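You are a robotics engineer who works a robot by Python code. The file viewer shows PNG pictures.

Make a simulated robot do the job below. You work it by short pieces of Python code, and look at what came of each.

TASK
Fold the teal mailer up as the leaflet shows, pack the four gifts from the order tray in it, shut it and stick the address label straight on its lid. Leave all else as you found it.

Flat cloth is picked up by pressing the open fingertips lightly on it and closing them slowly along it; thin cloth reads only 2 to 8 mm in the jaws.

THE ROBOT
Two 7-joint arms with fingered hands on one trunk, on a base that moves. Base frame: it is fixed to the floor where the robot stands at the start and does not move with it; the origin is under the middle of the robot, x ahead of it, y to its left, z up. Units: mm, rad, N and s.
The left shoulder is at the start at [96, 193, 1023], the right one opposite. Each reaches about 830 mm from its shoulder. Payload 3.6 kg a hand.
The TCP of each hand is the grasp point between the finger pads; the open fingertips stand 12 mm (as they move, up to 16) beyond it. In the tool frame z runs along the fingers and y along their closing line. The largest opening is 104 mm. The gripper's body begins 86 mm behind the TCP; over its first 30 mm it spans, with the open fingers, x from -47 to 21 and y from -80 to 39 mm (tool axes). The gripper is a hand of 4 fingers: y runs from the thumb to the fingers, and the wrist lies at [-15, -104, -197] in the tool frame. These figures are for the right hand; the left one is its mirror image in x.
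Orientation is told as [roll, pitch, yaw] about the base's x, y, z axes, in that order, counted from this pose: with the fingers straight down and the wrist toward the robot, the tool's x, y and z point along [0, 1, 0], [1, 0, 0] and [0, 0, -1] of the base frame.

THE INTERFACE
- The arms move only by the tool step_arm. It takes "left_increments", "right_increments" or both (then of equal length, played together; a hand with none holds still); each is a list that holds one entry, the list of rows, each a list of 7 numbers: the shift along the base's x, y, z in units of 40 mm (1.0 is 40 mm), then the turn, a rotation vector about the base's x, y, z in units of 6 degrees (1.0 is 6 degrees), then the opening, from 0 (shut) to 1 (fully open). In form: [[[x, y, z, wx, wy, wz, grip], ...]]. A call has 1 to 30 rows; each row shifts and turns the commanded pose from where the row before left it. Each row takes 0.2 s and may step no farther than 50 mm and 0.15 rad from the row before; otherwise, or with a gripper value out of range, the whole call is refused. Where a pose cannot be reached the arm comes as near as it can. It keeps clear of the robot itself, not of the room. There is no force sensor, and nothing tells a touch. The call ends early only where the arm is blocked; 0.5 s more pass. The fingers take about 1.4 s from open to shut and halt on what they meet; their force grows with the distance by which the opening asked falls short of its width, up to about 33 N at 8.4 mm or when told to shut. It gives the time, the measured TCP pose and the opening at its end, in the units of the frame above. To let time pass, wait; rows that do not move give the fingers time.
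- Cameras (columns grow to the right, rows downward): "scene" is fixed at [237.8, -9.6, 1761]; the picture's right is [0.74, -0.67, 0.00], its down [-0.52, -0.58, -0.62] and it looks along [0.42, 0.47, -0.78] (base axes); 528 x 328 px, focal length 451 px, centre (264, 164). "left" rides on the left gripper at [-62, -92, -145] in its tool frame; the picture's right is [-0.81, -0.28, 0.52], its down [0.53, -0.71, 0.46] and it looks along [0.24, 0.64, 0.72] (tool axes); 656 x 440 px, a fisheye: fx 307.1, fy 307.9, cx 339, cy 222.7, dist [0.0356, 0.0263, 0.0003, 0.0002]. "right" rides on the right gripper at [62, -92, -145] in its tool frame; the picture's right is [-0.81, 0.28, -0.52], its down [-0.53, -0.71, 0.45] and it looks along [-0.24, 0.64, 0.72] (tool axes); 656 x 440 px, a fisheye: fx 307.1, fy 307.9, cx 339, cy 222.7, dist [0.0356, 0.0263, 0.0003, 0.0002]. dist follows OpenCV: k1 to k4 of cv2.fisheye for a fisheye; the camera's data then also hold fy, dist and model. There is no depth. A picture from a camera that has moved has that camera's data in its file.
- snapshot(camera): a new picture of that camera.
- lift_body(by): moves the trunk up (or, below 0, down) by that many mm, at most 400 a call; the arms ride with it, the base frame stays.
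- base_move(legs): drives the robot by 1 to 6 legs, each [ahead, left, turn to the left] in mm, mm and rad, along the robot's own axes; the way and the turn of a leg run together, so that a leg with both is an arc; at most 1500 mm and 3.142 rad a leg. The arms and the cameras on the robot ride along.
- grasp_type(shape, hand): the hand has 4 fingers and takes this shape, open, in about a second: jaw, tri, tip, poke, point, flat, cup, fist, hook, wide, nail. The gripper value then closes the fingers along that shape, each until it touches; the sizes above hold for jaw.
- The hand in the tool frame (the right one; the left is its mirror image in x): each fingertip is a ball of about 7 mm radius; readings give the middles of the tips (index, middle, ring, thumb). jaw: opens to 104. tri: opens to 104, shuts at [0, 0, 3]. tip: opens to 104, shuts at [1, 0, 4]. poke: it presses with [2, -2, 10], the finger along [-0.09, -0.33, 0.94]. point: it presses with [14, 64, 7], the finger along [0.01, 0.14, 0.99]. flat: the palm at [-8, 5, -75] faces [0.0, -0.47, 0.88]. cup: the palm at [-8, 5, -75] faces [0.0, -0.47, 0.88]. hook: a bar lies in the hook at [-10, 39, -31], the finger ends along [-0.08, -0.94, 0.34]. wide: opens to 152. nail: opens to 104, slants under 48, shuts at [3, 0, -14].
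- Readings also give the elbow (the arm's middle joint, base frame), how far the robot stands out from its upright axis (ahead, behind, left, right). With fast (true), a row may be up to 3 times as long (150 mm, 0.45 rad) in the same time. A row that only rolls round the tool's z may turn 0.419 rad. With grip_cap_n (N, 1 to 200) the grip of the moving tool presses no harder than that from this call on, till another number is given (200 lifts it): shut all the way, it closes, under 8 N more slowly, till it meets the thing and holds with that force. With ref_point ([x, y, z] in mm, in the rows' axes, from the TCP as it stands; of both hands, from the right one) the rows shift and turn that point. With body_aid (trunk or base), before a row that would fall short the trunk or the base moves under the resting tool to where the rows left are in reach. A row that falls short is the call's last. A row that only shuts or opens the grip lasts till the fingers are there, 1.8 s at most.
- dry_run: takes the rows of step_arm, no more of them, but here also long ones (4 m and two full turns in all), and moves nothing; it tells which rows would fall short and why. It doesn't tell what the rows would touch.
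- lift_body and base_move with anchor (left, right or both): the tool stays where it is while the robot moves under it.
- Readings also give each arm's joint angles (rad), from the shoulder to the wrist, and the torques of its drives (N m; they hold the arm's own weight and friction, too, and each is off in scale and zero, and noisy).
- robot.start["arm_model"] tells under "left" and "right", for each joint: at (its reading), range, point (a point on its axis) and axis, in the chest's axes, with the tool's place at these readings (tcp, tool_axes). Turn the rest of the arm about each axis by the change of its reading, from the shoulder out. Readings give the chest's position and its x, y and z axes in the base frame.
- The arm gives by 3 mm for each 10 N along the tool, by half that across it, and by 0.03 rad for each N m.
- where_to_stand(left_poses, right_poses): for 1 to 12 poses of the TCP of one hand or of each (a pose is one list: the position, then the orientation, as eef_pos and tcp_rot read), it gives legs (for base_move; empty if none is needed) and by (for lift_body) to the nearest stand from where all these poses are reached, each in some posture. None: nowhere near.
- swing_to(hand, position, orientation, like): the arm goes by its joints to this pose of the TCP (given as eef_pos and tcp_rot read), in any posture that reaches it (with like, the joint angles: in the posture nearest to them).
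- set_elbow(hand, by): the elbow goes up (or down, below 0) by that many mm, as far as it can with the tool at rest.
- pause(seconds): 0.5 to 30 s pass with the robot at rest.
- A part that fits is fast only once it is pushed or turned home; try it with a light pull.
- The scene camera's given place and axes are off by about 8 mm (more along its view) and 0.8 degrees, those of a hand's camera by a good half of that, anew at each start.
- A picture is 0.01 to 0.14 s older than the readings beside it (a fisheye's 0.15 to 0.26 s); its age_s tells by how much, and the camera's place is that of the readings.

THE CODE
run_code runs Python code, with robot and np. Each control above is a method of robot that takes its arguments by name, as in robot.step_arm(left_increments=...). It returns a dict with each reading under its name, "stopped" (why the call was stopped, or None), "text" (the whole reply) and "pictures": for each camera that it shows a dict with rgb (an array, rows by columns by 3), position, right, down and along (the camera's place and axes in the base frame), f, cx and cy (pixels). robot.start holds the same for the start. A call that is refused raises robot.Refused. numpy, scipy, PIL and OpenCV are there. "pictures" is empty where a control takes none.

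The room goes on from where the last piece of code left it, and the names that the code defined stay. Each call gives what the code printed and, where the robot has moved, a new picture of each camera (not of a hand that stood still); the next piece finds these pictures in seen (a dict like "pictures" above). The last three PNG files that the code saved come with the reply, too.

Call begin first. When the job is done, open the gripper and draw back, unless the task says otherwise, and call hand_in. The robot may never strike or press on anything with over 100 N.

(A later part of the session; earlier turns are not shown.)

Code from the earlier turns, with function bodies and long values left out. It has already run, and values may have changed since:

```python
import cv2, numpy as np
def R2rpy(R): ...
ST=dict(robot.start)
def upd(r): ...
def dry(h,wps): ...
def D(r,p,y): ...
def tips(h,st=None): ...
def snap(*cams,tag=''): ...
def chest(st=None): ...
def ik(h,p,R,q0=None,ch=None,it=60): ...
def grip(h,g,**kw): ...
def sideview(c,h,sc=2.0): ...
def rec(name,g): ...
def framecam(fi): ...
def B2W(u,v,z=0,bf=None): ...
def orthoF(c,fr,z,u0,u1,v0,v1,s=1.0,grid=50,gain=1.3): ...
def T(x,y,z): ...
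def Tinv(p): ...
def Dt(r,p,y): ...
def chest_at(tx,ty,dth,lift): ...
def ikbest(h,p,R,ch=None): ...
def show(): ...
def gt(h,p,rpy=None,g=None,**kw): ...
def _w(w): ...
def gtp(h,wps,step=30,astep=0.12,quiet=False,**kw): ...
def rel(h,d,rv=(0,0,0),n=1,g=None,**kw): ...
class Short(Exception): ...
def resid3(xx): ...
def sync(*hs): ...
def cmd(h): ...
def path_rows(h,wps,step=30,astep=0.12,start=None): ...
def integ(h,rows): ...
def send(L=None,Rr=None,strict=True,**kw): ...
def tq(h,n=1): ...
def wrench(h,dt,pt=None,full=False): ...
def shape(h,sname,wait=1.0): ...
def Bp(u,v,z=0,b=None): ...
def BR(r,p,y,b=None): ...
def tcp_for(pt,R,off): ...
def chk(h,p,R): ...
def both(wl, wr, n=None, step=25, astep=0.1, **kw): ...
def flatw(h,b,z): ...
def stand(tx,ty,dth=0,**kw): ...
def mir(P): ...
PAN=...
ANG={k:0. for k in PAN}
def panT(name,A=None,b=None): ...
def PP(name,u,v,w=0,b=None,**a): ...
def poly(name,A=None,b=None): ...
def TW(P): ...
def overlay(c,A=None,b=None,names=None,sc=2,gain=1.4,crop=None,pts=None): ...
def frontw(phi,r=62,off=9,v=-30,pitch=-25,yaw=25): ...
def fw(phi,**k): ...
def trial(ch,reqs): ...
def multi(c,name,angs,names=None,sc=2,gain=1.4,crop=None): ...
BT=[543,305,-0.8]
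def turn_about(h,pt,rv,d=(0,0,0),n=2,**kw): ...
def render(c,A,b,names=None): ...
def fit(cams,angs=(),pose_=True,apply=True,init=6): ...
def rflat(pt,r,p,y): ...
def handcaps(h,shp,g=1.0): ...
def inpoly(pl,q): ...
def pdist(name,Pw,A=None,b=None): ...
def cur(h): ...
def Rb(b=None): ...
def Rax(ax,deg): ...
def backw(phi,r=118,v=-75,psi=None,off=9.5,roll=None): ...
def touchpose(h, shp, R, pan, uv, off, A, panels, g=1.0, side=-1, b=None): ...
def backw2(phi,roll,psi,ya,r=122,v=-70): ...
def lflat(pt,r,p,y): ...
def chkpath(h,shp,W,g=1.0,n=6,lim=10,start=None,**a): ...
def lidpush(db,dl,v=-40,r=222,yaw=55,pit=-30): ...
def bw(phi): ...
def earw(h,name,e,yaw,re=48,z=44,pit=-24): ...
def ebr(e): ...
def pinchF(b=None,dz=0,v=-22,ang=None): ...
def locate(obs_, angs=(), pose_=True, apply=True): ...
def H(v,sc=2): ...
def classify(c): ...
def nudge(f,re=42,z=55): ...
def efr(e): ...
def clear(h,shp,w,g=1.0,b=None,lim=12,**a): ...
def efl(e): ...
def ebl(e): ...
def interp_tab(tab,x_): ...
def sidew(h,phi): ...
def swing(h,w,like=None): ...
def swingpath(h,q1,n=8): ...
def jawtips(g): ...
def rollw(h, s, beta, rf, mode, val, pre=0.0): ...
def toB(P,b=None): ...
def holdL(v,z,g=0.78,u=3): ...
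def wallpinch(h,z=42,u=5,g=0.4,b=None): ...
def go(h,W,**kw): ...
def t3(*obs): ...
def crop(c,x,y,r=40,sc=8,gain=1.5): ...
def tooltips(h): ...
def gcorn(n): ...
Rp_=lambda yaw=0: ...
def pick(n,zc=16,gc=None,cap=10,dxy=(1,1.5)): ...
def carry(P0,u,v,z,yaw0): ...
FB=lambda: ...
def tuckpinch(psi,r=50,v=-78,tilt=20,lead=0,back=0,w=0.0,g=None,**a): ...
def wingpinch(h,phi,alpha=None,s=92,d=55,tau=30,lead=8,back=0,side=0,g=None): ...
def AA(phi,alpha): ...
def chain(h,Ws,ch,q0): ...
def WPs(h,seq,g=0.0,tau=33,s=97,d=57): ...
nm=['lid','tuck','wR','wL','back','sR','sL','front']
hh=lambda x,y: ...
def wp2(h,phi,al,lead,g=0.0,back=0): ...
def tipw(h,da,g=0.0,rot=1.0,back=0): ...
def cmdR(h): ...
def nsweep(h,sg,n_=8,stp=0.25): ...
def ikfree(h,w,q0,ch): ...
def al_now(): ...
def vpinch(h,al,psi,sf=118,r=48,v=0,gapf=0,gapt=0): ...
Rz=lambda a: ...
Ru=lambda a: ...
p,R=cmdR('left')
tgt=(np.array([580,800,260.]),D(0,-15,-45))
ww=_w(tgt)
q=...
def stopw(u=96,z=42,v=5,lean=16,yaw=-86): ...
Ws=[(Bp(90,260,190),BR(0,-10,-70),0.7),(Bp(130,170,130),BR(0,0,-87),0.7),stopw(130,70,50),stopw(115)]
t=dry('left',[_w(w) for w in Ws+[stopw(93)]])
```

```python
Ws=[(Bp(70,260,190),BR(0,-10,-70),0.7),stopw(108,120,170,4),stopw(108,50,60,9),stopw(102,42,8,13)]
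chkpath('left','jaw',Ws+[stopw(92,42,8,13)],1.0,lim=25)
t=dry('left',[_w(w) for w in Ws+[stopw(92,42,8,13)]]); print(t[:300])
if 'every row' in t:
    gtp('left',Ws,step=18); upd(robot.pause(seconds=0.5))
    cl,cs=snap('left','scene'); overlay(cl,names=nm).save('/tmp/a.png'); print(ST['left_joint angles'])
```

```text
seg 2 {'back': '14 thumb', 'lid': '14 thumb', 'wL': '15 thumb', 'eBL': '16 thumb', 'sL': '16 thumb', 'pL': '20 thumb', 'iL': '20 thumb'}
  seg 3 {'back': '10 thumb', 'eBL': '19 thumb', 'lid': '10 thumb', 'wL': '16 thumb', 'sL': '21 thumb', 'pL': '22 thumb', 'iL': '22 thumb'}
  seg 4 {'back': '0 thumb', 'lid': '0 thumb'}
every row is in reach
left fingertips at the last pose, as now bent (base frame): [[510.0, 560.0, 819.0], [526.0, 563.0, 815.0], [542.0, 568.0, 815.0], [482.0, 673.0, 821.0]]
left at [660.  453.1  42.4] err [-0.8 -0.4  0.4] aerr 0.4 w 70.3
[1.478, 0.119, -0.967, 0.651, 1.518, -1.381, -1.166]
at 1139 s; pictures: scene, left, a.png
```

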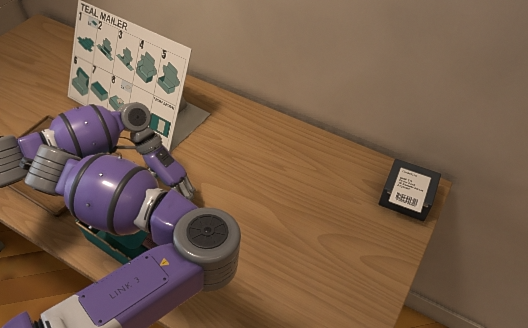

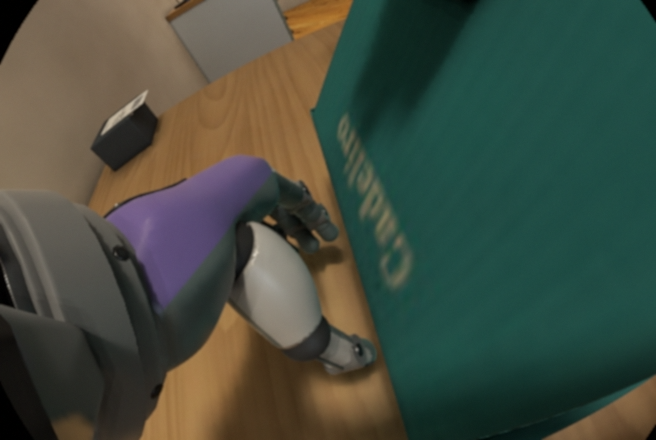

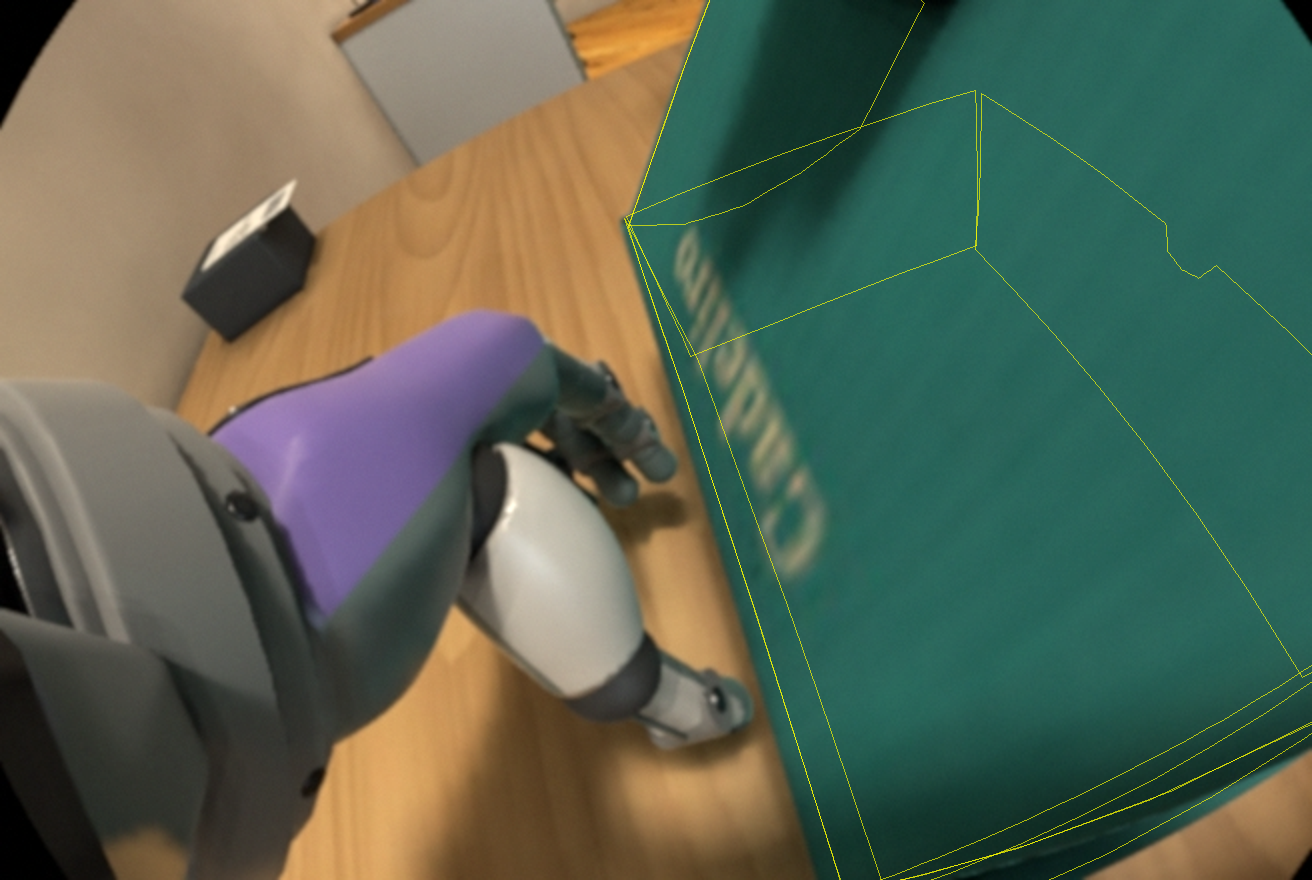

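```python
go('left',[stopw(94,42,8,13)],step=3)
Wv=[vpinch('right',43,76,gapt=5),vpinch('right',48,76,gapt=2),vpinch('right',52,77)]
go('right',Wv,step=3,astep=0.04,grip_cap_n=15); upd(robot.pause(seconds=0.5))
ANG['lid']=52+90-ANG['back']
cr=snap('right'); overlay(cr,names=nm).save('/tmp/a.png')
Wv=[vpinch('right',52.5,86),vpinch('right',53,96),vpinch('right',54,104)]
go('right',Wv,step=2,astep=0.03); upd(robot.pause(seconds=0.8))
ANG['lid']=54+90-ANG['back']; ANG['tuck']=104
cr,cl=snap('right','left'); overlay(cr,names=nm).save('/tmp/b.png'); overlay(cl,names=nm).save('/tmp/c.png')
print(toB(Tinv(tips('right'))),cur('left')[0]-cmd('left')[0],ST['right_joint angles'])
```

```text
left at [653.6 453.8  41. ] err [ 0.7 -0.1 -1. ] aerr 0.4 w 70.3
right at [511.8 452.3 163.8] err [-0.5 -0.1  0.3] aerr 0.3 w 62.5
right at [517.  452.  150.4] err [ 0.3 -0.2  0. ] aerr 0.1 w 51.9
[[-11.3   5.7 162.7]
 [-10.8 -11.2 162.9]
 [-13.3 -27.4 166.6]
 [-70.3  -0.6 131.3]] [ 0.4 -0.4 -1.4] [1.96, 0.127, -2.192, 2.311, 0.278, -2.009, 2.332]
at 1148 s; pictures: scene, right, left, a.png, b.png, c.png
```

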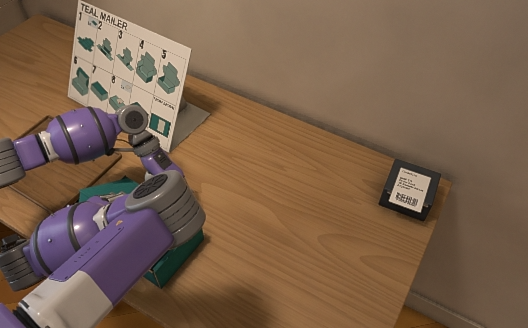

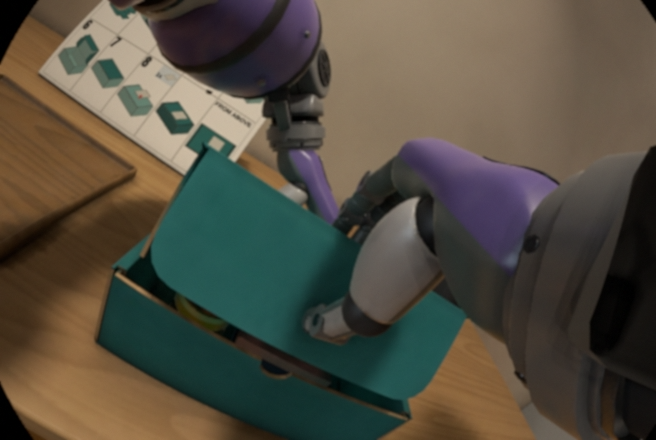

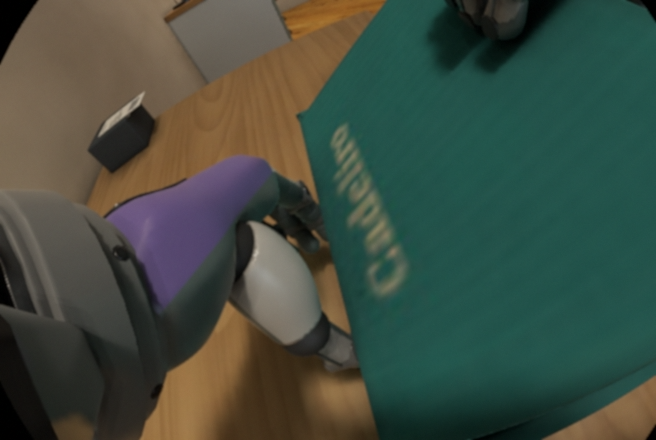

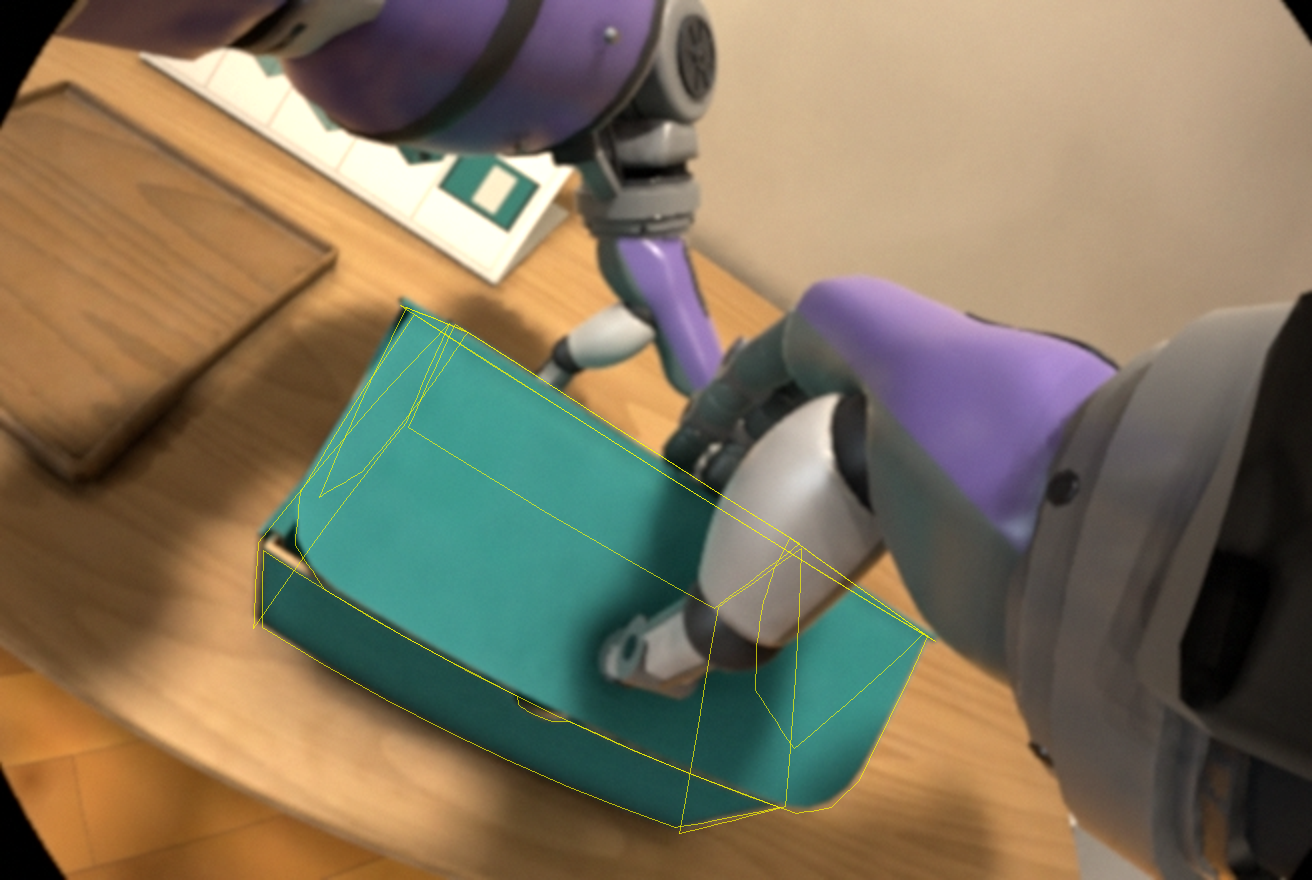

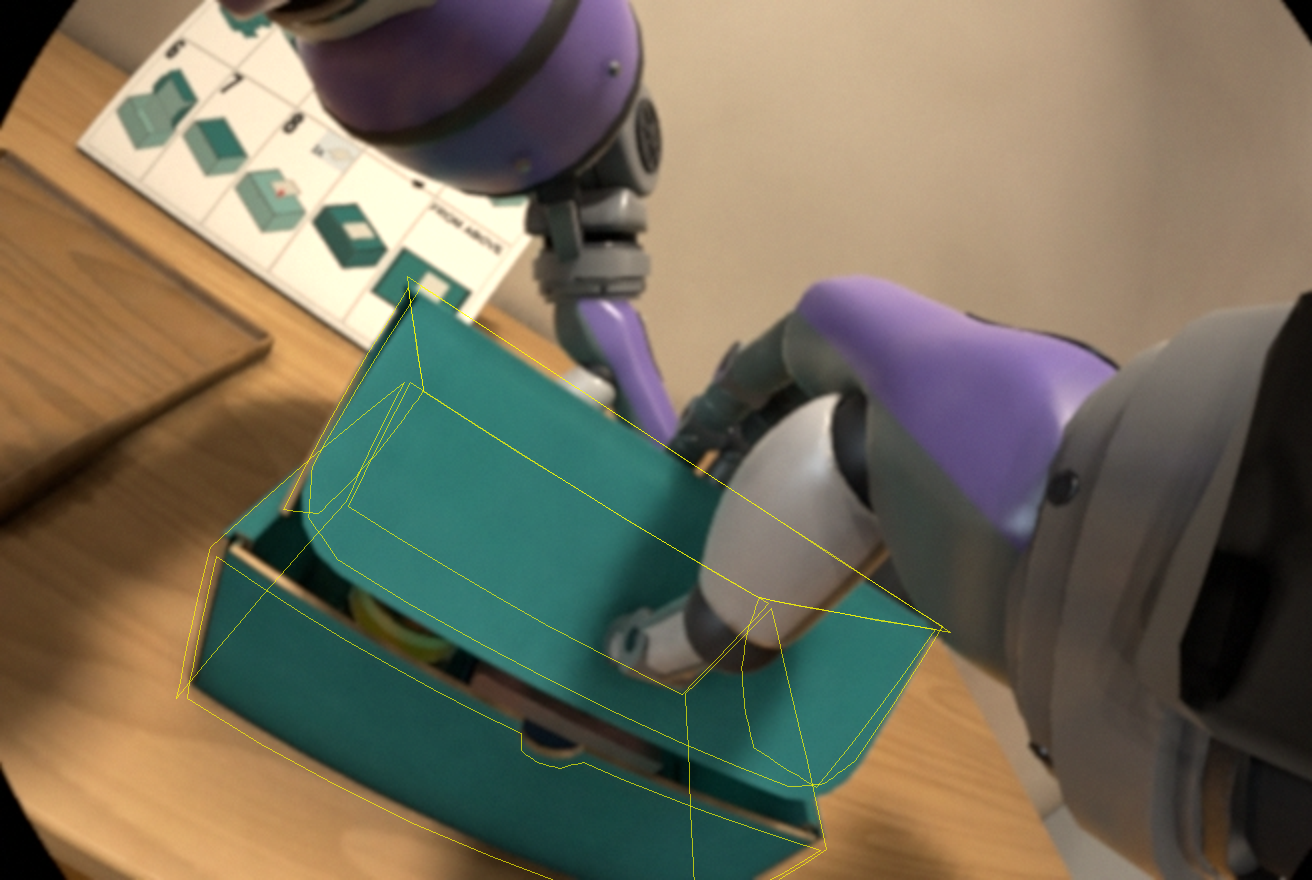

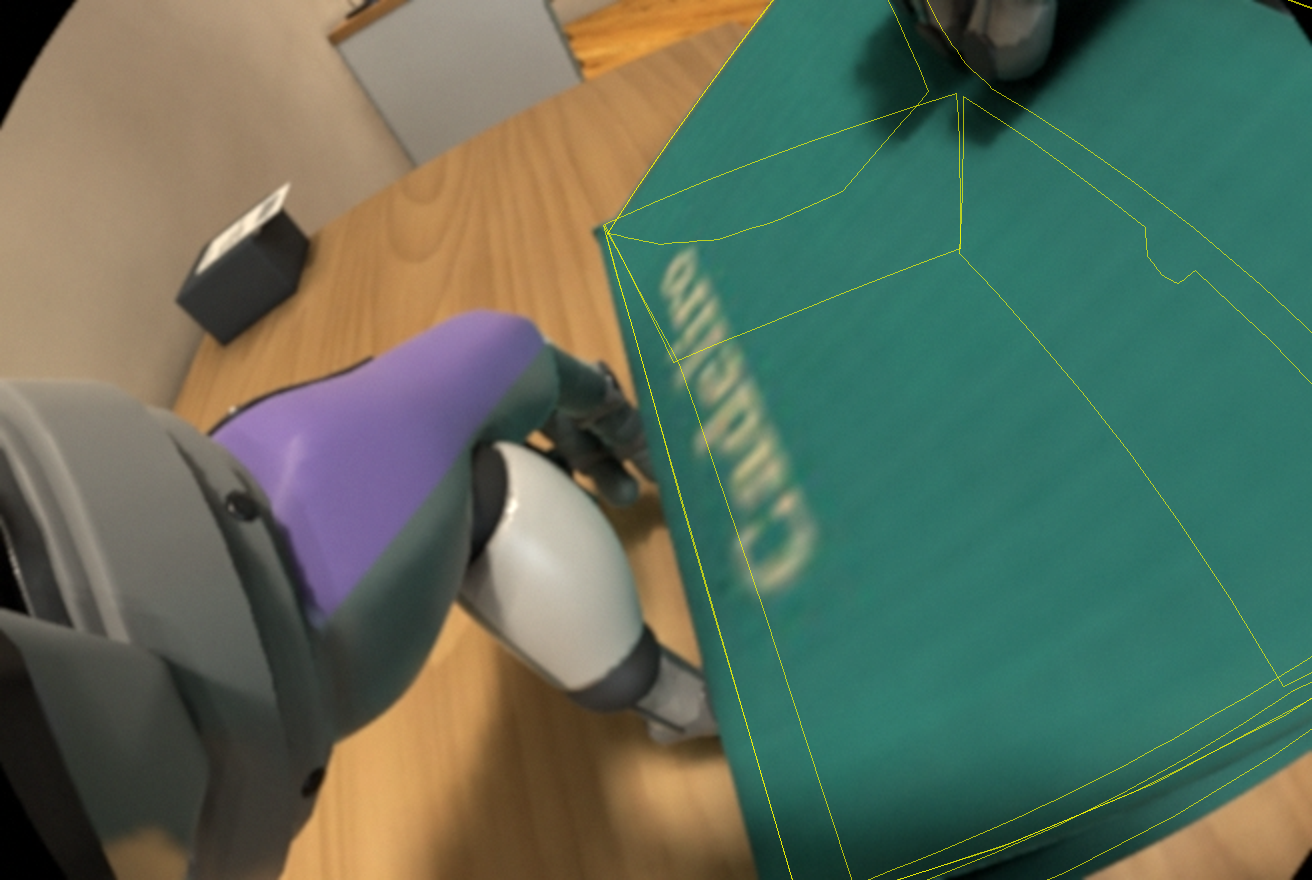

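```python
print(PAN['front'])
overlay(cr,names=[],sc=5,gain=1.8,crop=(80,130,240,370)).save('/tmp/a.png'); overlay(cr,names=[],sc=5,gain=1.8,crop=(340,290,500,440)).save('/tmp/b.png')
```

```text
('base', (-75.5, 0), (-1, 0), [(-75.5, -115), (-159, -115), (-159, -11), (-151, -7), (-149, 0), (-151, 7), (-159, 11), (-159, 115), (-75.5, 115)])
at 1148 s; pictures: a.png, b.png
```

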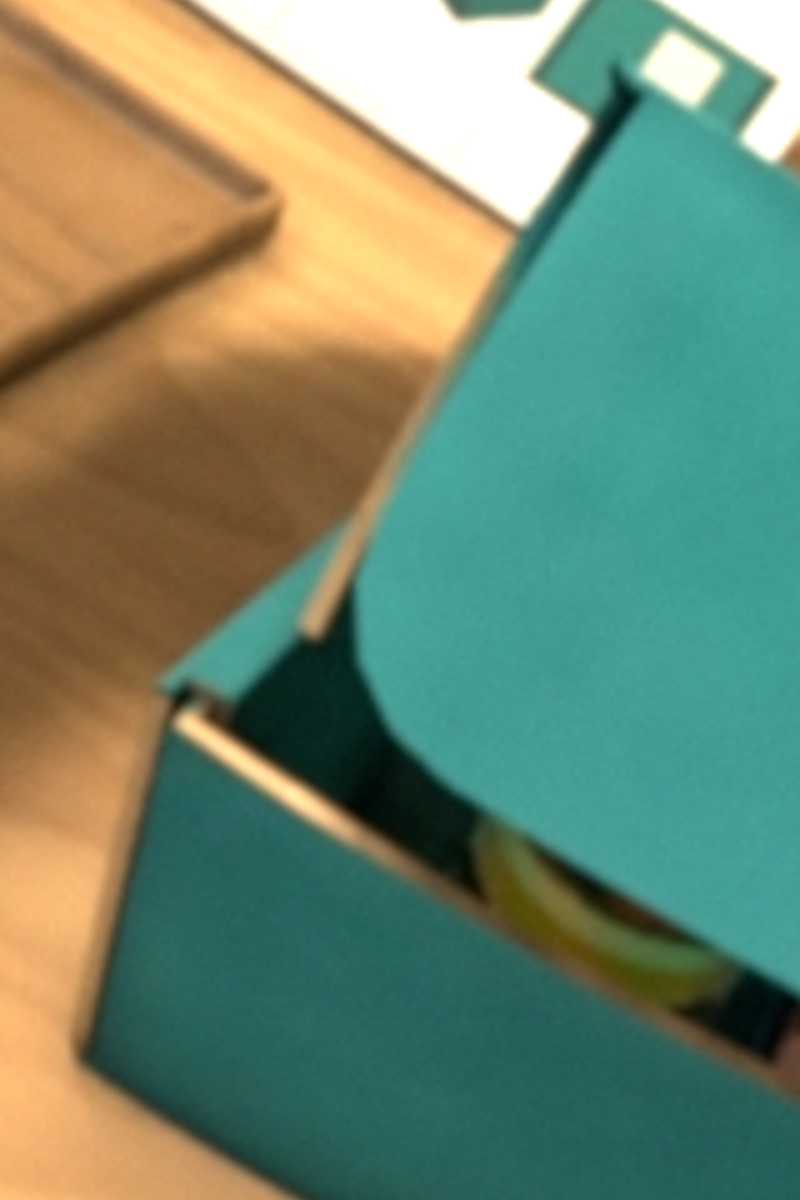

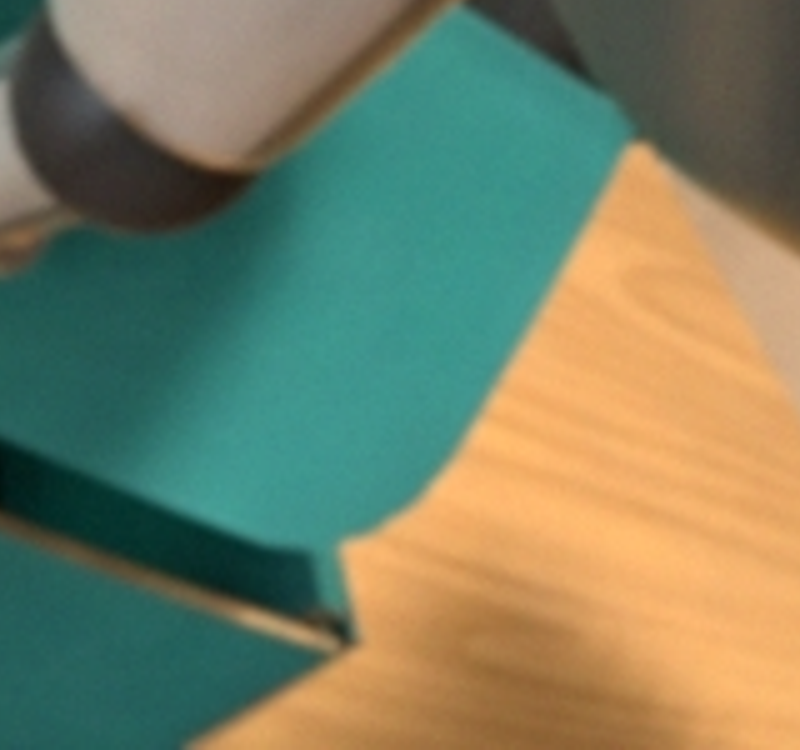

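```python
za=lambda x,y:(80+(x+0.5)/5-0.5,130+(y+0.5)/5-0.5); zb=lambda x,y:(340+(x+0.5)/5-0.5,290+(y+0.5)/5-0.5)
obs=[(cr,*za(183,718),'front',-159,115,0),(cr,*zb(338,643),'front',-159,-115,0),(cr,*za(90,1062),'front',-75.5,115,-1.5),
 (cr,*za(642,92),'tuck',310,102,-1.5),(cr,*zb(634,138),'tuck',310,-102,-1.5),(cr,*za(452,788),'tuck',387,83,-1.5),(cr,*zb(280,548),'tuck',387,-83,-1.5),(cr,*za(312,634),'wL',277,180,0),(cr,*za(165,688),'sL',-75.5,203,-1.5)]
locate(obs,['lid','tuck','front','wL'],True,True)
al=al_now(); print(al,ANG['tuck'])
print('front top inner',toB(PP('front',-159,60,1.5)))
for a_ in (al,58,60,62,64):
    print(round(a_),[toB(PP('tuck',387,0,-1.5,lid=a_+90-ANG['back'],tuck=ps)).round(1)[[0,2]].tolist() for ps in (ANG['tuck'],104,107)])
overlay(cr,names=nm).save('/tmp/b.png')
w=vpinch('right',al,ANG['tuck']); print(toB(w[0]),toB(cur('right')[0]),w[2])
print(dry('right',[_w(w) for w in [vpinch('right',al,105),vpinch('right',60,105),vpinch('right',65,104)]])[:300])
```

```text
loc [564.4 448.6  -2.6] {'lid': 58.2, 'tuck': 98.0, 'front': 88.2, 'wL': 88.3} res [-0.2 -0.2  2.5 -0.5  0.1  4.   1.8  1.8  0.8 -0.8 -3.4 -0.9 -1.5 -0.4  0.6 -0.9  0.4 -2.3]
56.21520121112525 98.01625599450836
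front top inner [-76.6  60.   84.5]
56 [[-80.2, 100.6], [-72.8, 97.4], [-69.0, 96.0]]
58 [[-80.5, 95.7], [-73.1, 92.6], [-69.3, 91.4]]
60 [[-80.8, 90.1], [-73.2, 87.3], [-69.3, 86.3]]
62 [[-80.8, 84.5], [-73.2, 82.0], [-69.2, 81.1]]
64 [[-80.6, 79.0], [-72.9, 76.8], [-69.0, 75.9]]
[-46.3  -0.  147.2] [-47.6   1.3 150.3] 0.5153153658518981
right hand would fall short: row 3 (row 3: joint 3, 6 at its end (1 is at the shoulder); short by 4.0 mm and 0.017 rad; another posture of the arm reaches the last pose; with body_aid the robot looks for a place from which the rows are in reach)
right fingertips at the last pose, as now bent (base f
at 1148 s; pictures: scene, b.png
```

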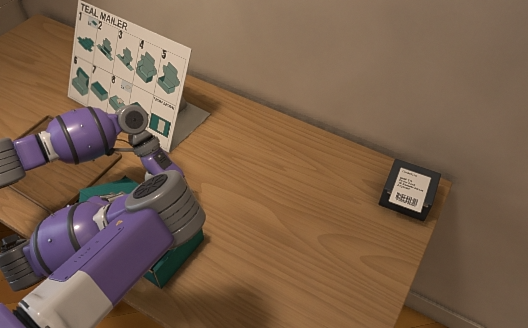

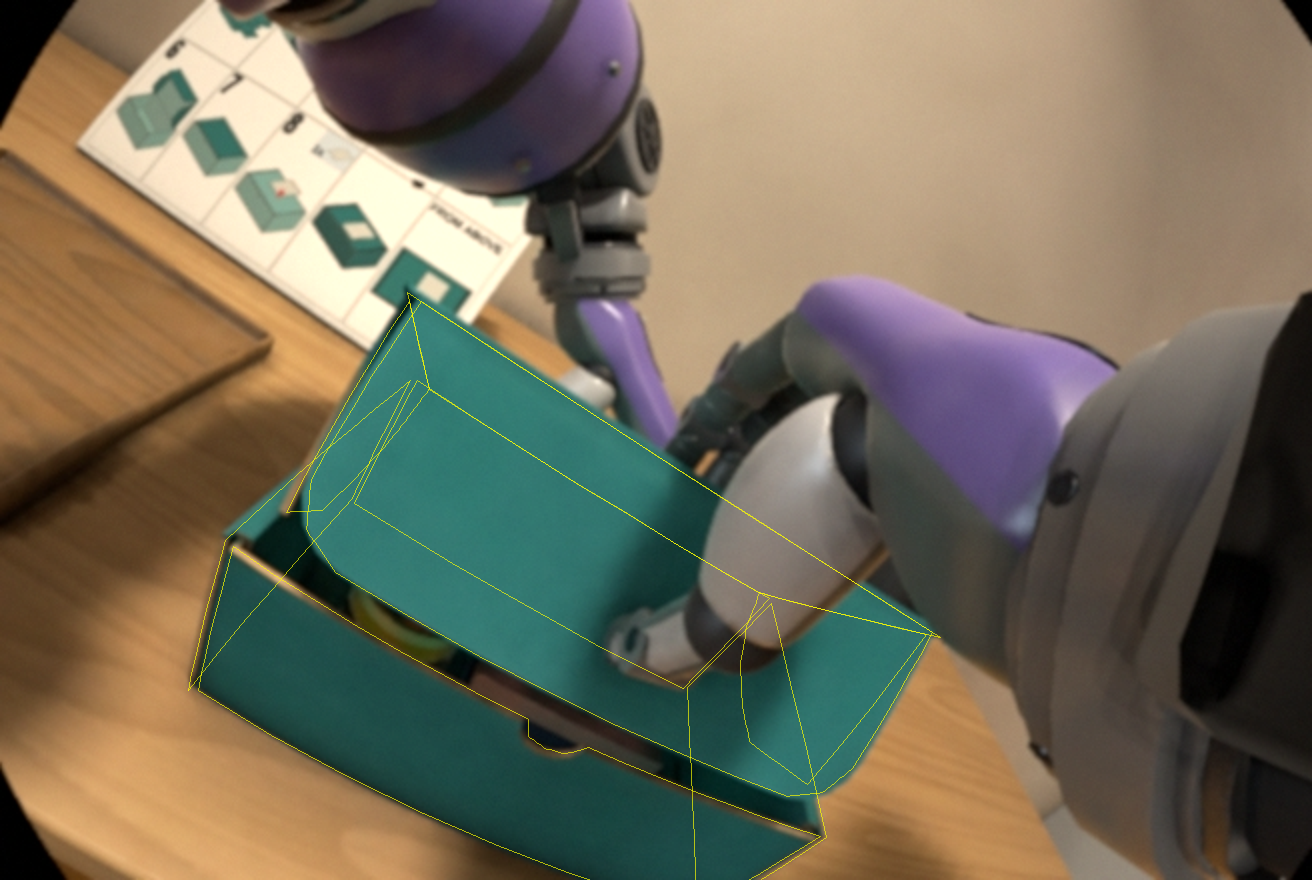

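```python
print(Tinv(np.array(ST['right_elbow']))); nsweep('right',-1,8,0.3)
for sf,r in ((118,48),(125,40),(105,42),(100,38)):
    Wq=[vpinch('right',56,106,sf=sf,r=r),vpinch('right',60,106,sf=sf,r=r),vpinch('right',64,105,sf=sf,r=r)]
    print(sf,r,[np.degrees(R2rpy(w[1]))[1].round() for w in Wq],dry('right',[_w(w) for w in Wq])[:110])
```

```text
[483.7 235.9 398.8]
-1 [1.83, 0.21, -2.09, 2.31, 0.13, -2.04, 2.15] [471. 212. 362.]
-1 [1.69, 0.28, -1.98, 2.31, -0.01, -2.05, 1.97] [457. 193. 324.]
-1 [1.54, 0.33, -1.85, 2.31, -0.15, -2.04, 1.8] [437. 179. 288.]
-1 [1.39, 0.36, -1.72, 2.31, -0.28, -2.01, 1.63] [413. 170. 252.]
-1 [1.23, 0.37, -1.59, 2.31, -0.4, -1.96, 1.46] [384. 167. 219.]
-1 [1.06, 0.36, -1.44, 2.31, -0.51, -1.88, 1.3] [350. 169. 189.]
-1 [0.9, 0.33, -1.3, 2.31, -0.61, -1.79, 1.16] [312. 178. 162.]
-1 [0.73, 0.28, -1.16, 2.31, -0.7, -1.68, 1.01] [271. 193. 140.]
118 48 [np.float64(-33.0), np.float64(-37.0), np.float64(-40.0)] every row is in reach
right fingertips at the last pose, as now bent (base frame): [[394.0, 589.0, 926.0], [39
125 40 [np.float64(-35.0), np.float64(-39.0), np.float64(-42.0)] right hand would fall short: row 3 (row 3: joint 3, 6 at its end (1 is at the shoulder); short by 5.0 mm and 0
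105 42 [np.float64(-19.0), np.float64(-23.0), np.float64(-27.0)] every row is in reach
right fingertips at the last pose, as now bent (base frame): [[404.0, 591.0, 919.0], [40
100 38 [np.float64(-13.0), np.float64(-17.0), np.float64(-21.0)] every row is in reach
right fingertips at the last pose, as now bent (base frame): [[408.0, 592.0, 917.0], [41
at 1148 s; pictures: scene
```

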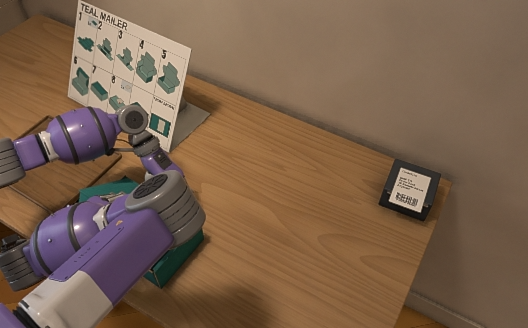

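```python
Wq=[vpinch('right',56,102,sf=115),vpinch('right',56.5,106,sf=112),vpinch('right',58,106,sf=112)]
go('right',Wq,step=2,astep=0.03); upd(robot.pause(seconds=0.8))
ANG['lid']=58+90-ANG['back']; ANG['tuck']=106
cr=snap('right'); overlay(cr,names=nm).save('/tmp/b.png')
overlay(cr,names=[],sc=5,gain=1.8,crop=(80,130,240,370)).save('/tmp/a.png')
print(toB(Tinv(tips('right'))),cur('left')[0]-cmd('left')[0],ST['right_joint angles'])
```

```text
right at [521.6 449.8 138.9] err [-0.1 -0.8 -1. ] aerr 0.4 w 56.0
[[-10.8   4.9 151.9]
 [-10.6 -12.3 153. ]
 [-12.9 -28.  156. ]
 [-71.7   0.3 118.9]] [ 1.5 -0.7 -2.2] [1.904, 0.155, -2.197, 2.279, 0.197, -2.0, 2.295]
at 1151 s; pictures: scene, right, b.png, a.png
```

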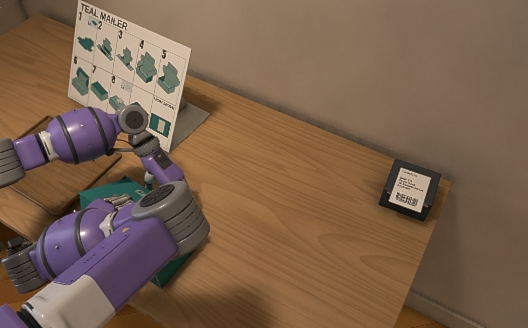

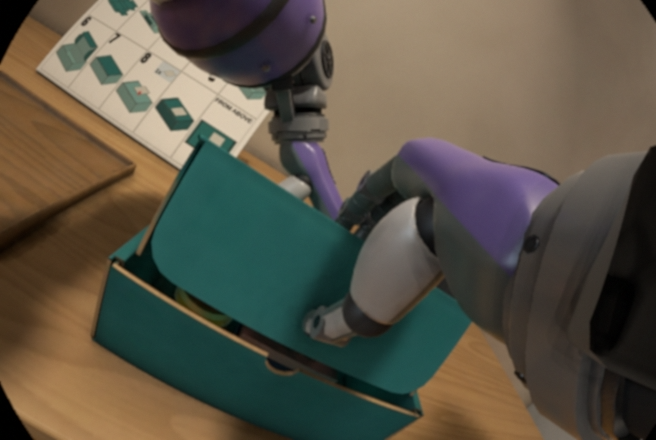

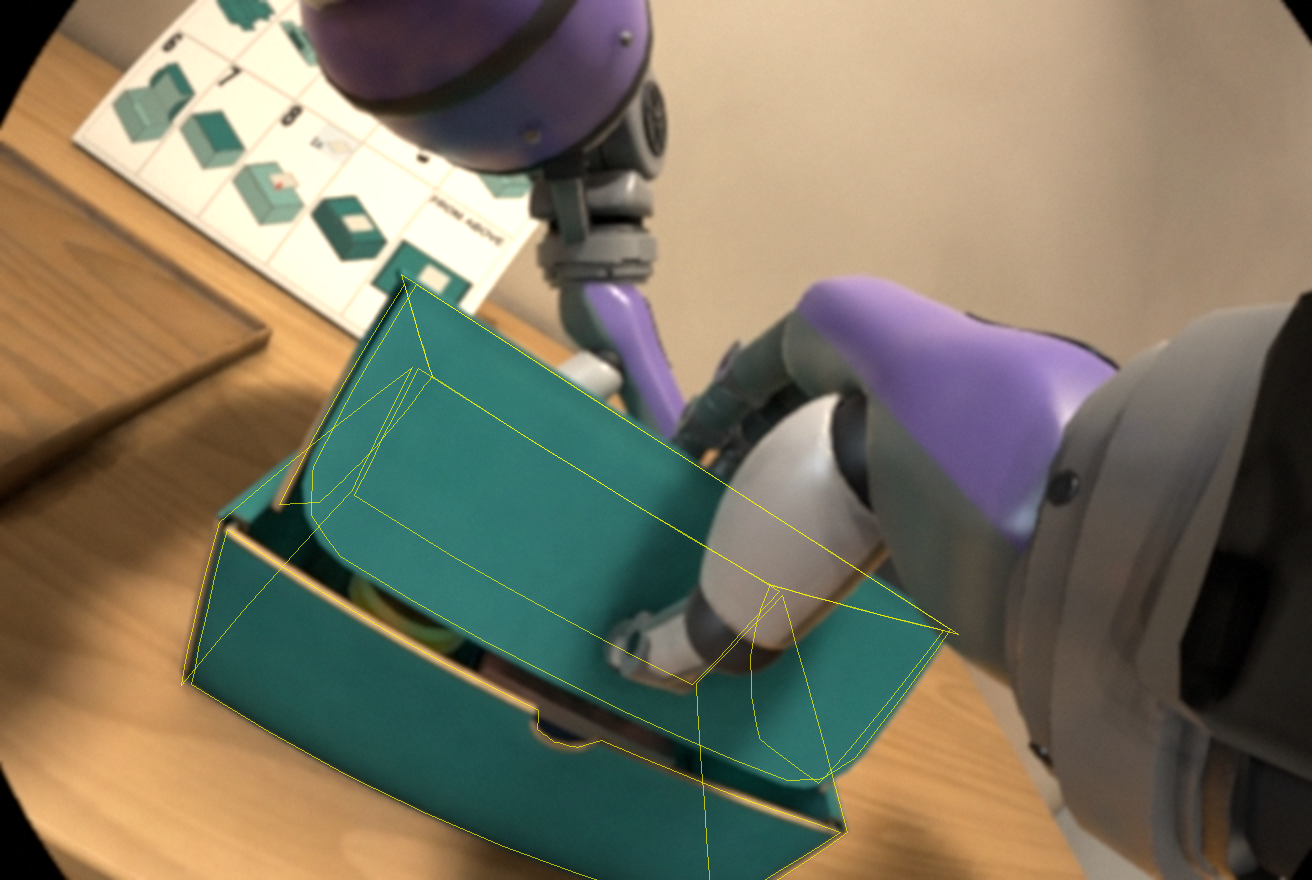

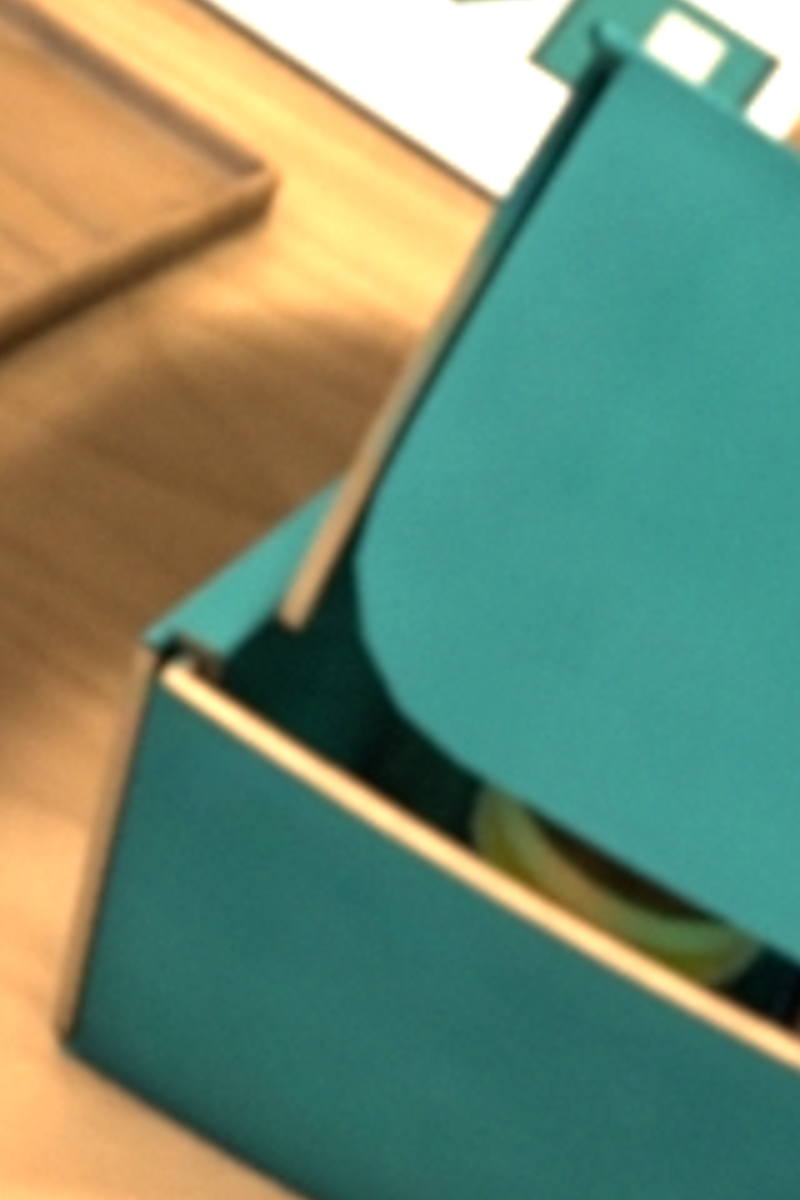

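```python
Wq=[vpinch('right',58.5,108,sf=110),vpinch('right',61,108,sf=108),vpinch('right',65,107,sf=106)]
print([clear('right','jaw',w,w[2],lim=10,lid=a_+2,tuck=106) for w,a_ in zip(Wq,(58.5,61,65))])
go('right',Wq,step=2,astep=0.03); upd(robot.pause(seconds=0.6))
ANG['lid']=65+90-ANG['back']; ANG['tuck']=104
cr=snap('right'); overlay(cr,names=nm).save('/tmp/b.png')
overlay(cr,names=[],sc=5,gain=1.8,crop=(80,130,240,370)).save('/tmp/a.png')
print(toB(Tinv(tips('right'))),cur('left')[0]-cmd('left')[0],ST['right_joint angles'])
```

```text
[{'lid': '0 middle', 'tuck': '-2 thumb'}, {'lid': '0 index', 'tuck': '-2 thumb'}, {'lid': '0 index', 'tuck': '-1 thumb'}]
right at [520.7 450.7 123.9] err [ 1.3 -0.   0.4] aerr 0.4 w 56.0
[[-12.9   5.8 139. ]
 [-12.4 -10.4 139.1]
 [-15.3 -26.8 142.4]
 [-72.4   0.4 101.5]] [ 1.7 -0.5 -2.1] [1.986, 0.005, -2.36, 2.238, 0.286, -2.007, 2.515]
at 1154 s; pictures: scene, right, b.png, a.png
```

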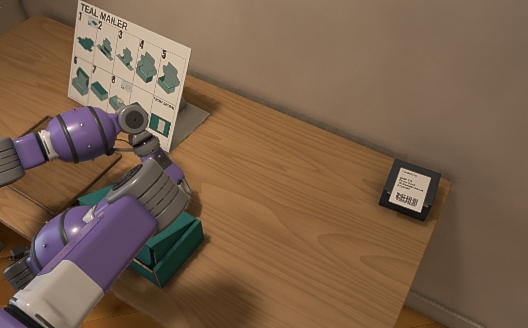

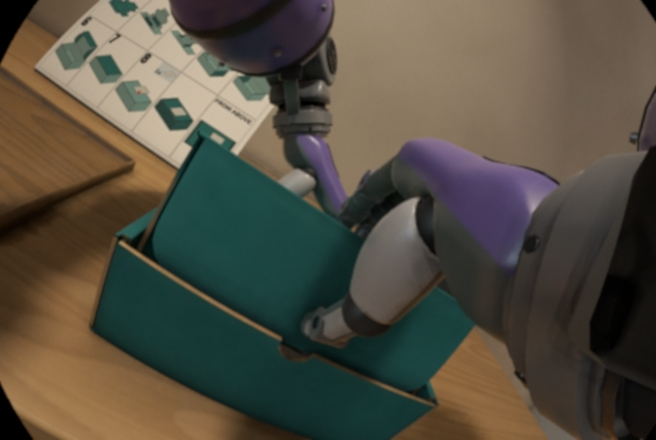

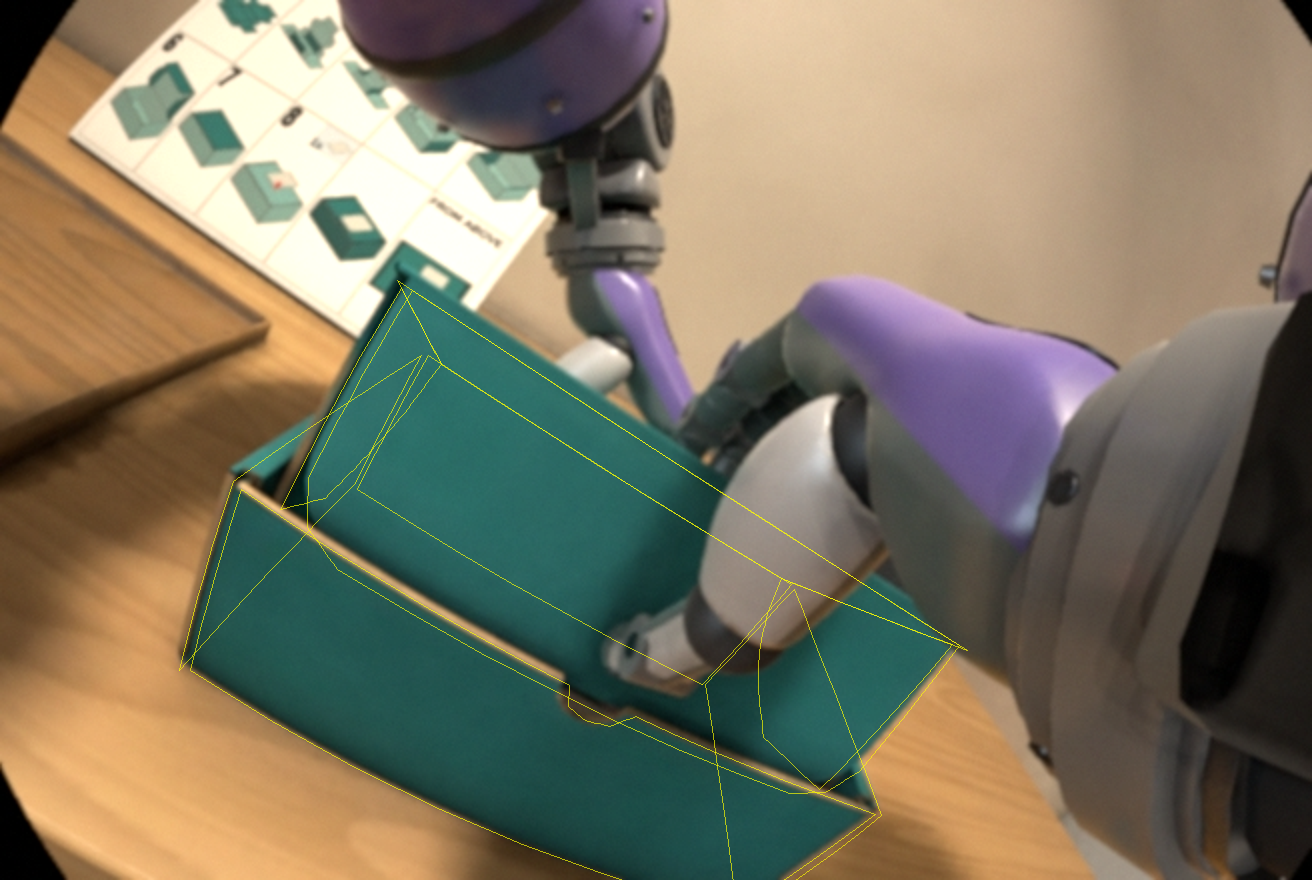

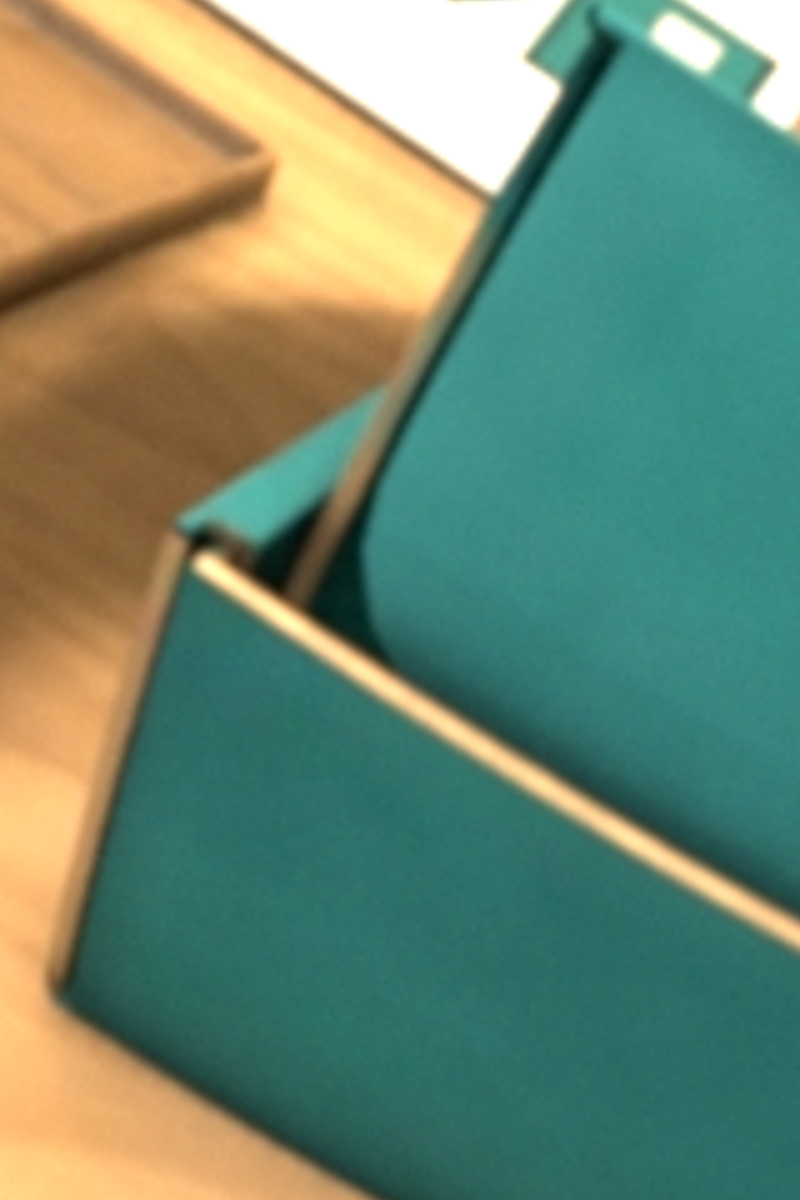

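```python
print(BT,ANG,cmd('right'),cur('right'),cmd('left'))
snap('scene','right','left')
```

```text
[np.float64(564.3684383377458), np.float64(448.63457345063244), np.float64(-2.6304593539164247)] {'base': 0.0, 'front': np.float64(88.22386709211962), 'back': 88.0, 'eFL': 90, 'eFR': 90, 'eBL': 90, 'eBR': 90, 'lid': 67.0, 'wL': np.float64(88.3307119169642), 'wR': 90, 'tuck': 104, 'sL': 90, 'sR': 90, 'pL': 90, 'pR': 90, 'iL': 90, 'iR': 90} (array([519.4, 450.7, 123.5]), array([ -0. , -33.5,  -2.6])) (array([520.6, 450.6, 123.6]), array([[ 0. ,  0.8,  0.5],
       [ 1. , -0. , -0. ],
       [-0. ,  0.5, -0.8]])) (array([652.9, 453.9,  42. ]), array([-13. ,   1.1, -88.8]))
at 1154 s; pictures: none, as the robot has not moved
```

```python
cs,cr,cl=snap('scene','right','left')
overlay(cs,names=['lid','front','tuck'],sc=3,gain=1.2).save('/tmp/a.png')
overlay(cr,names=['lid','front','tuck'],sc=2,gain=1.4).save('/tmp/b.png')
overlay(cl,names=['lid','back'],sc=2,gain=1.4).save('/tmp/c.png')
for a in [(68,95,106,35,0,0,12),(74,92,106,20,0,0,20),(80,90,106,5,0,0,25),(90,90,106,-10,0,0,25)]:
    w=vpinch('right',a[0],a[1],sf=a[2],r=a[3],gapt=a[6]); print(a,w[0],w[2],np.degrees(np.arcsin(w[1][0,2])), clear('right','jaw',w,w[2],lid=a[0]+2,tuck=a[1]))
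```

```text
(68, 95, 106, 35, 0, 0, 12) [510.  451.1 127.5] 0.6046008357757763 16.384320523697482 {'lid': '0 index'}
(74, 92, 106, 20, 0, 0, 20) [504.3 451.4 122.6] 0.6161696401077281 8.296233678727889 {'lid': '0 index'}
(80, 90, 106, 5, 0, 0, 25) [500.5 451.6 116.5] 0.6248756598835945 1.7668608149236908 {'lid': '0 middle'}
(90, 90, 106, -10, 0, 0, 25) [498.  451.7  98.9] 0.6130237426516565 0.7428992714478964 {'lid': '0 index'}
at 1154 s; pictures: a.png, b.png, c.png
```

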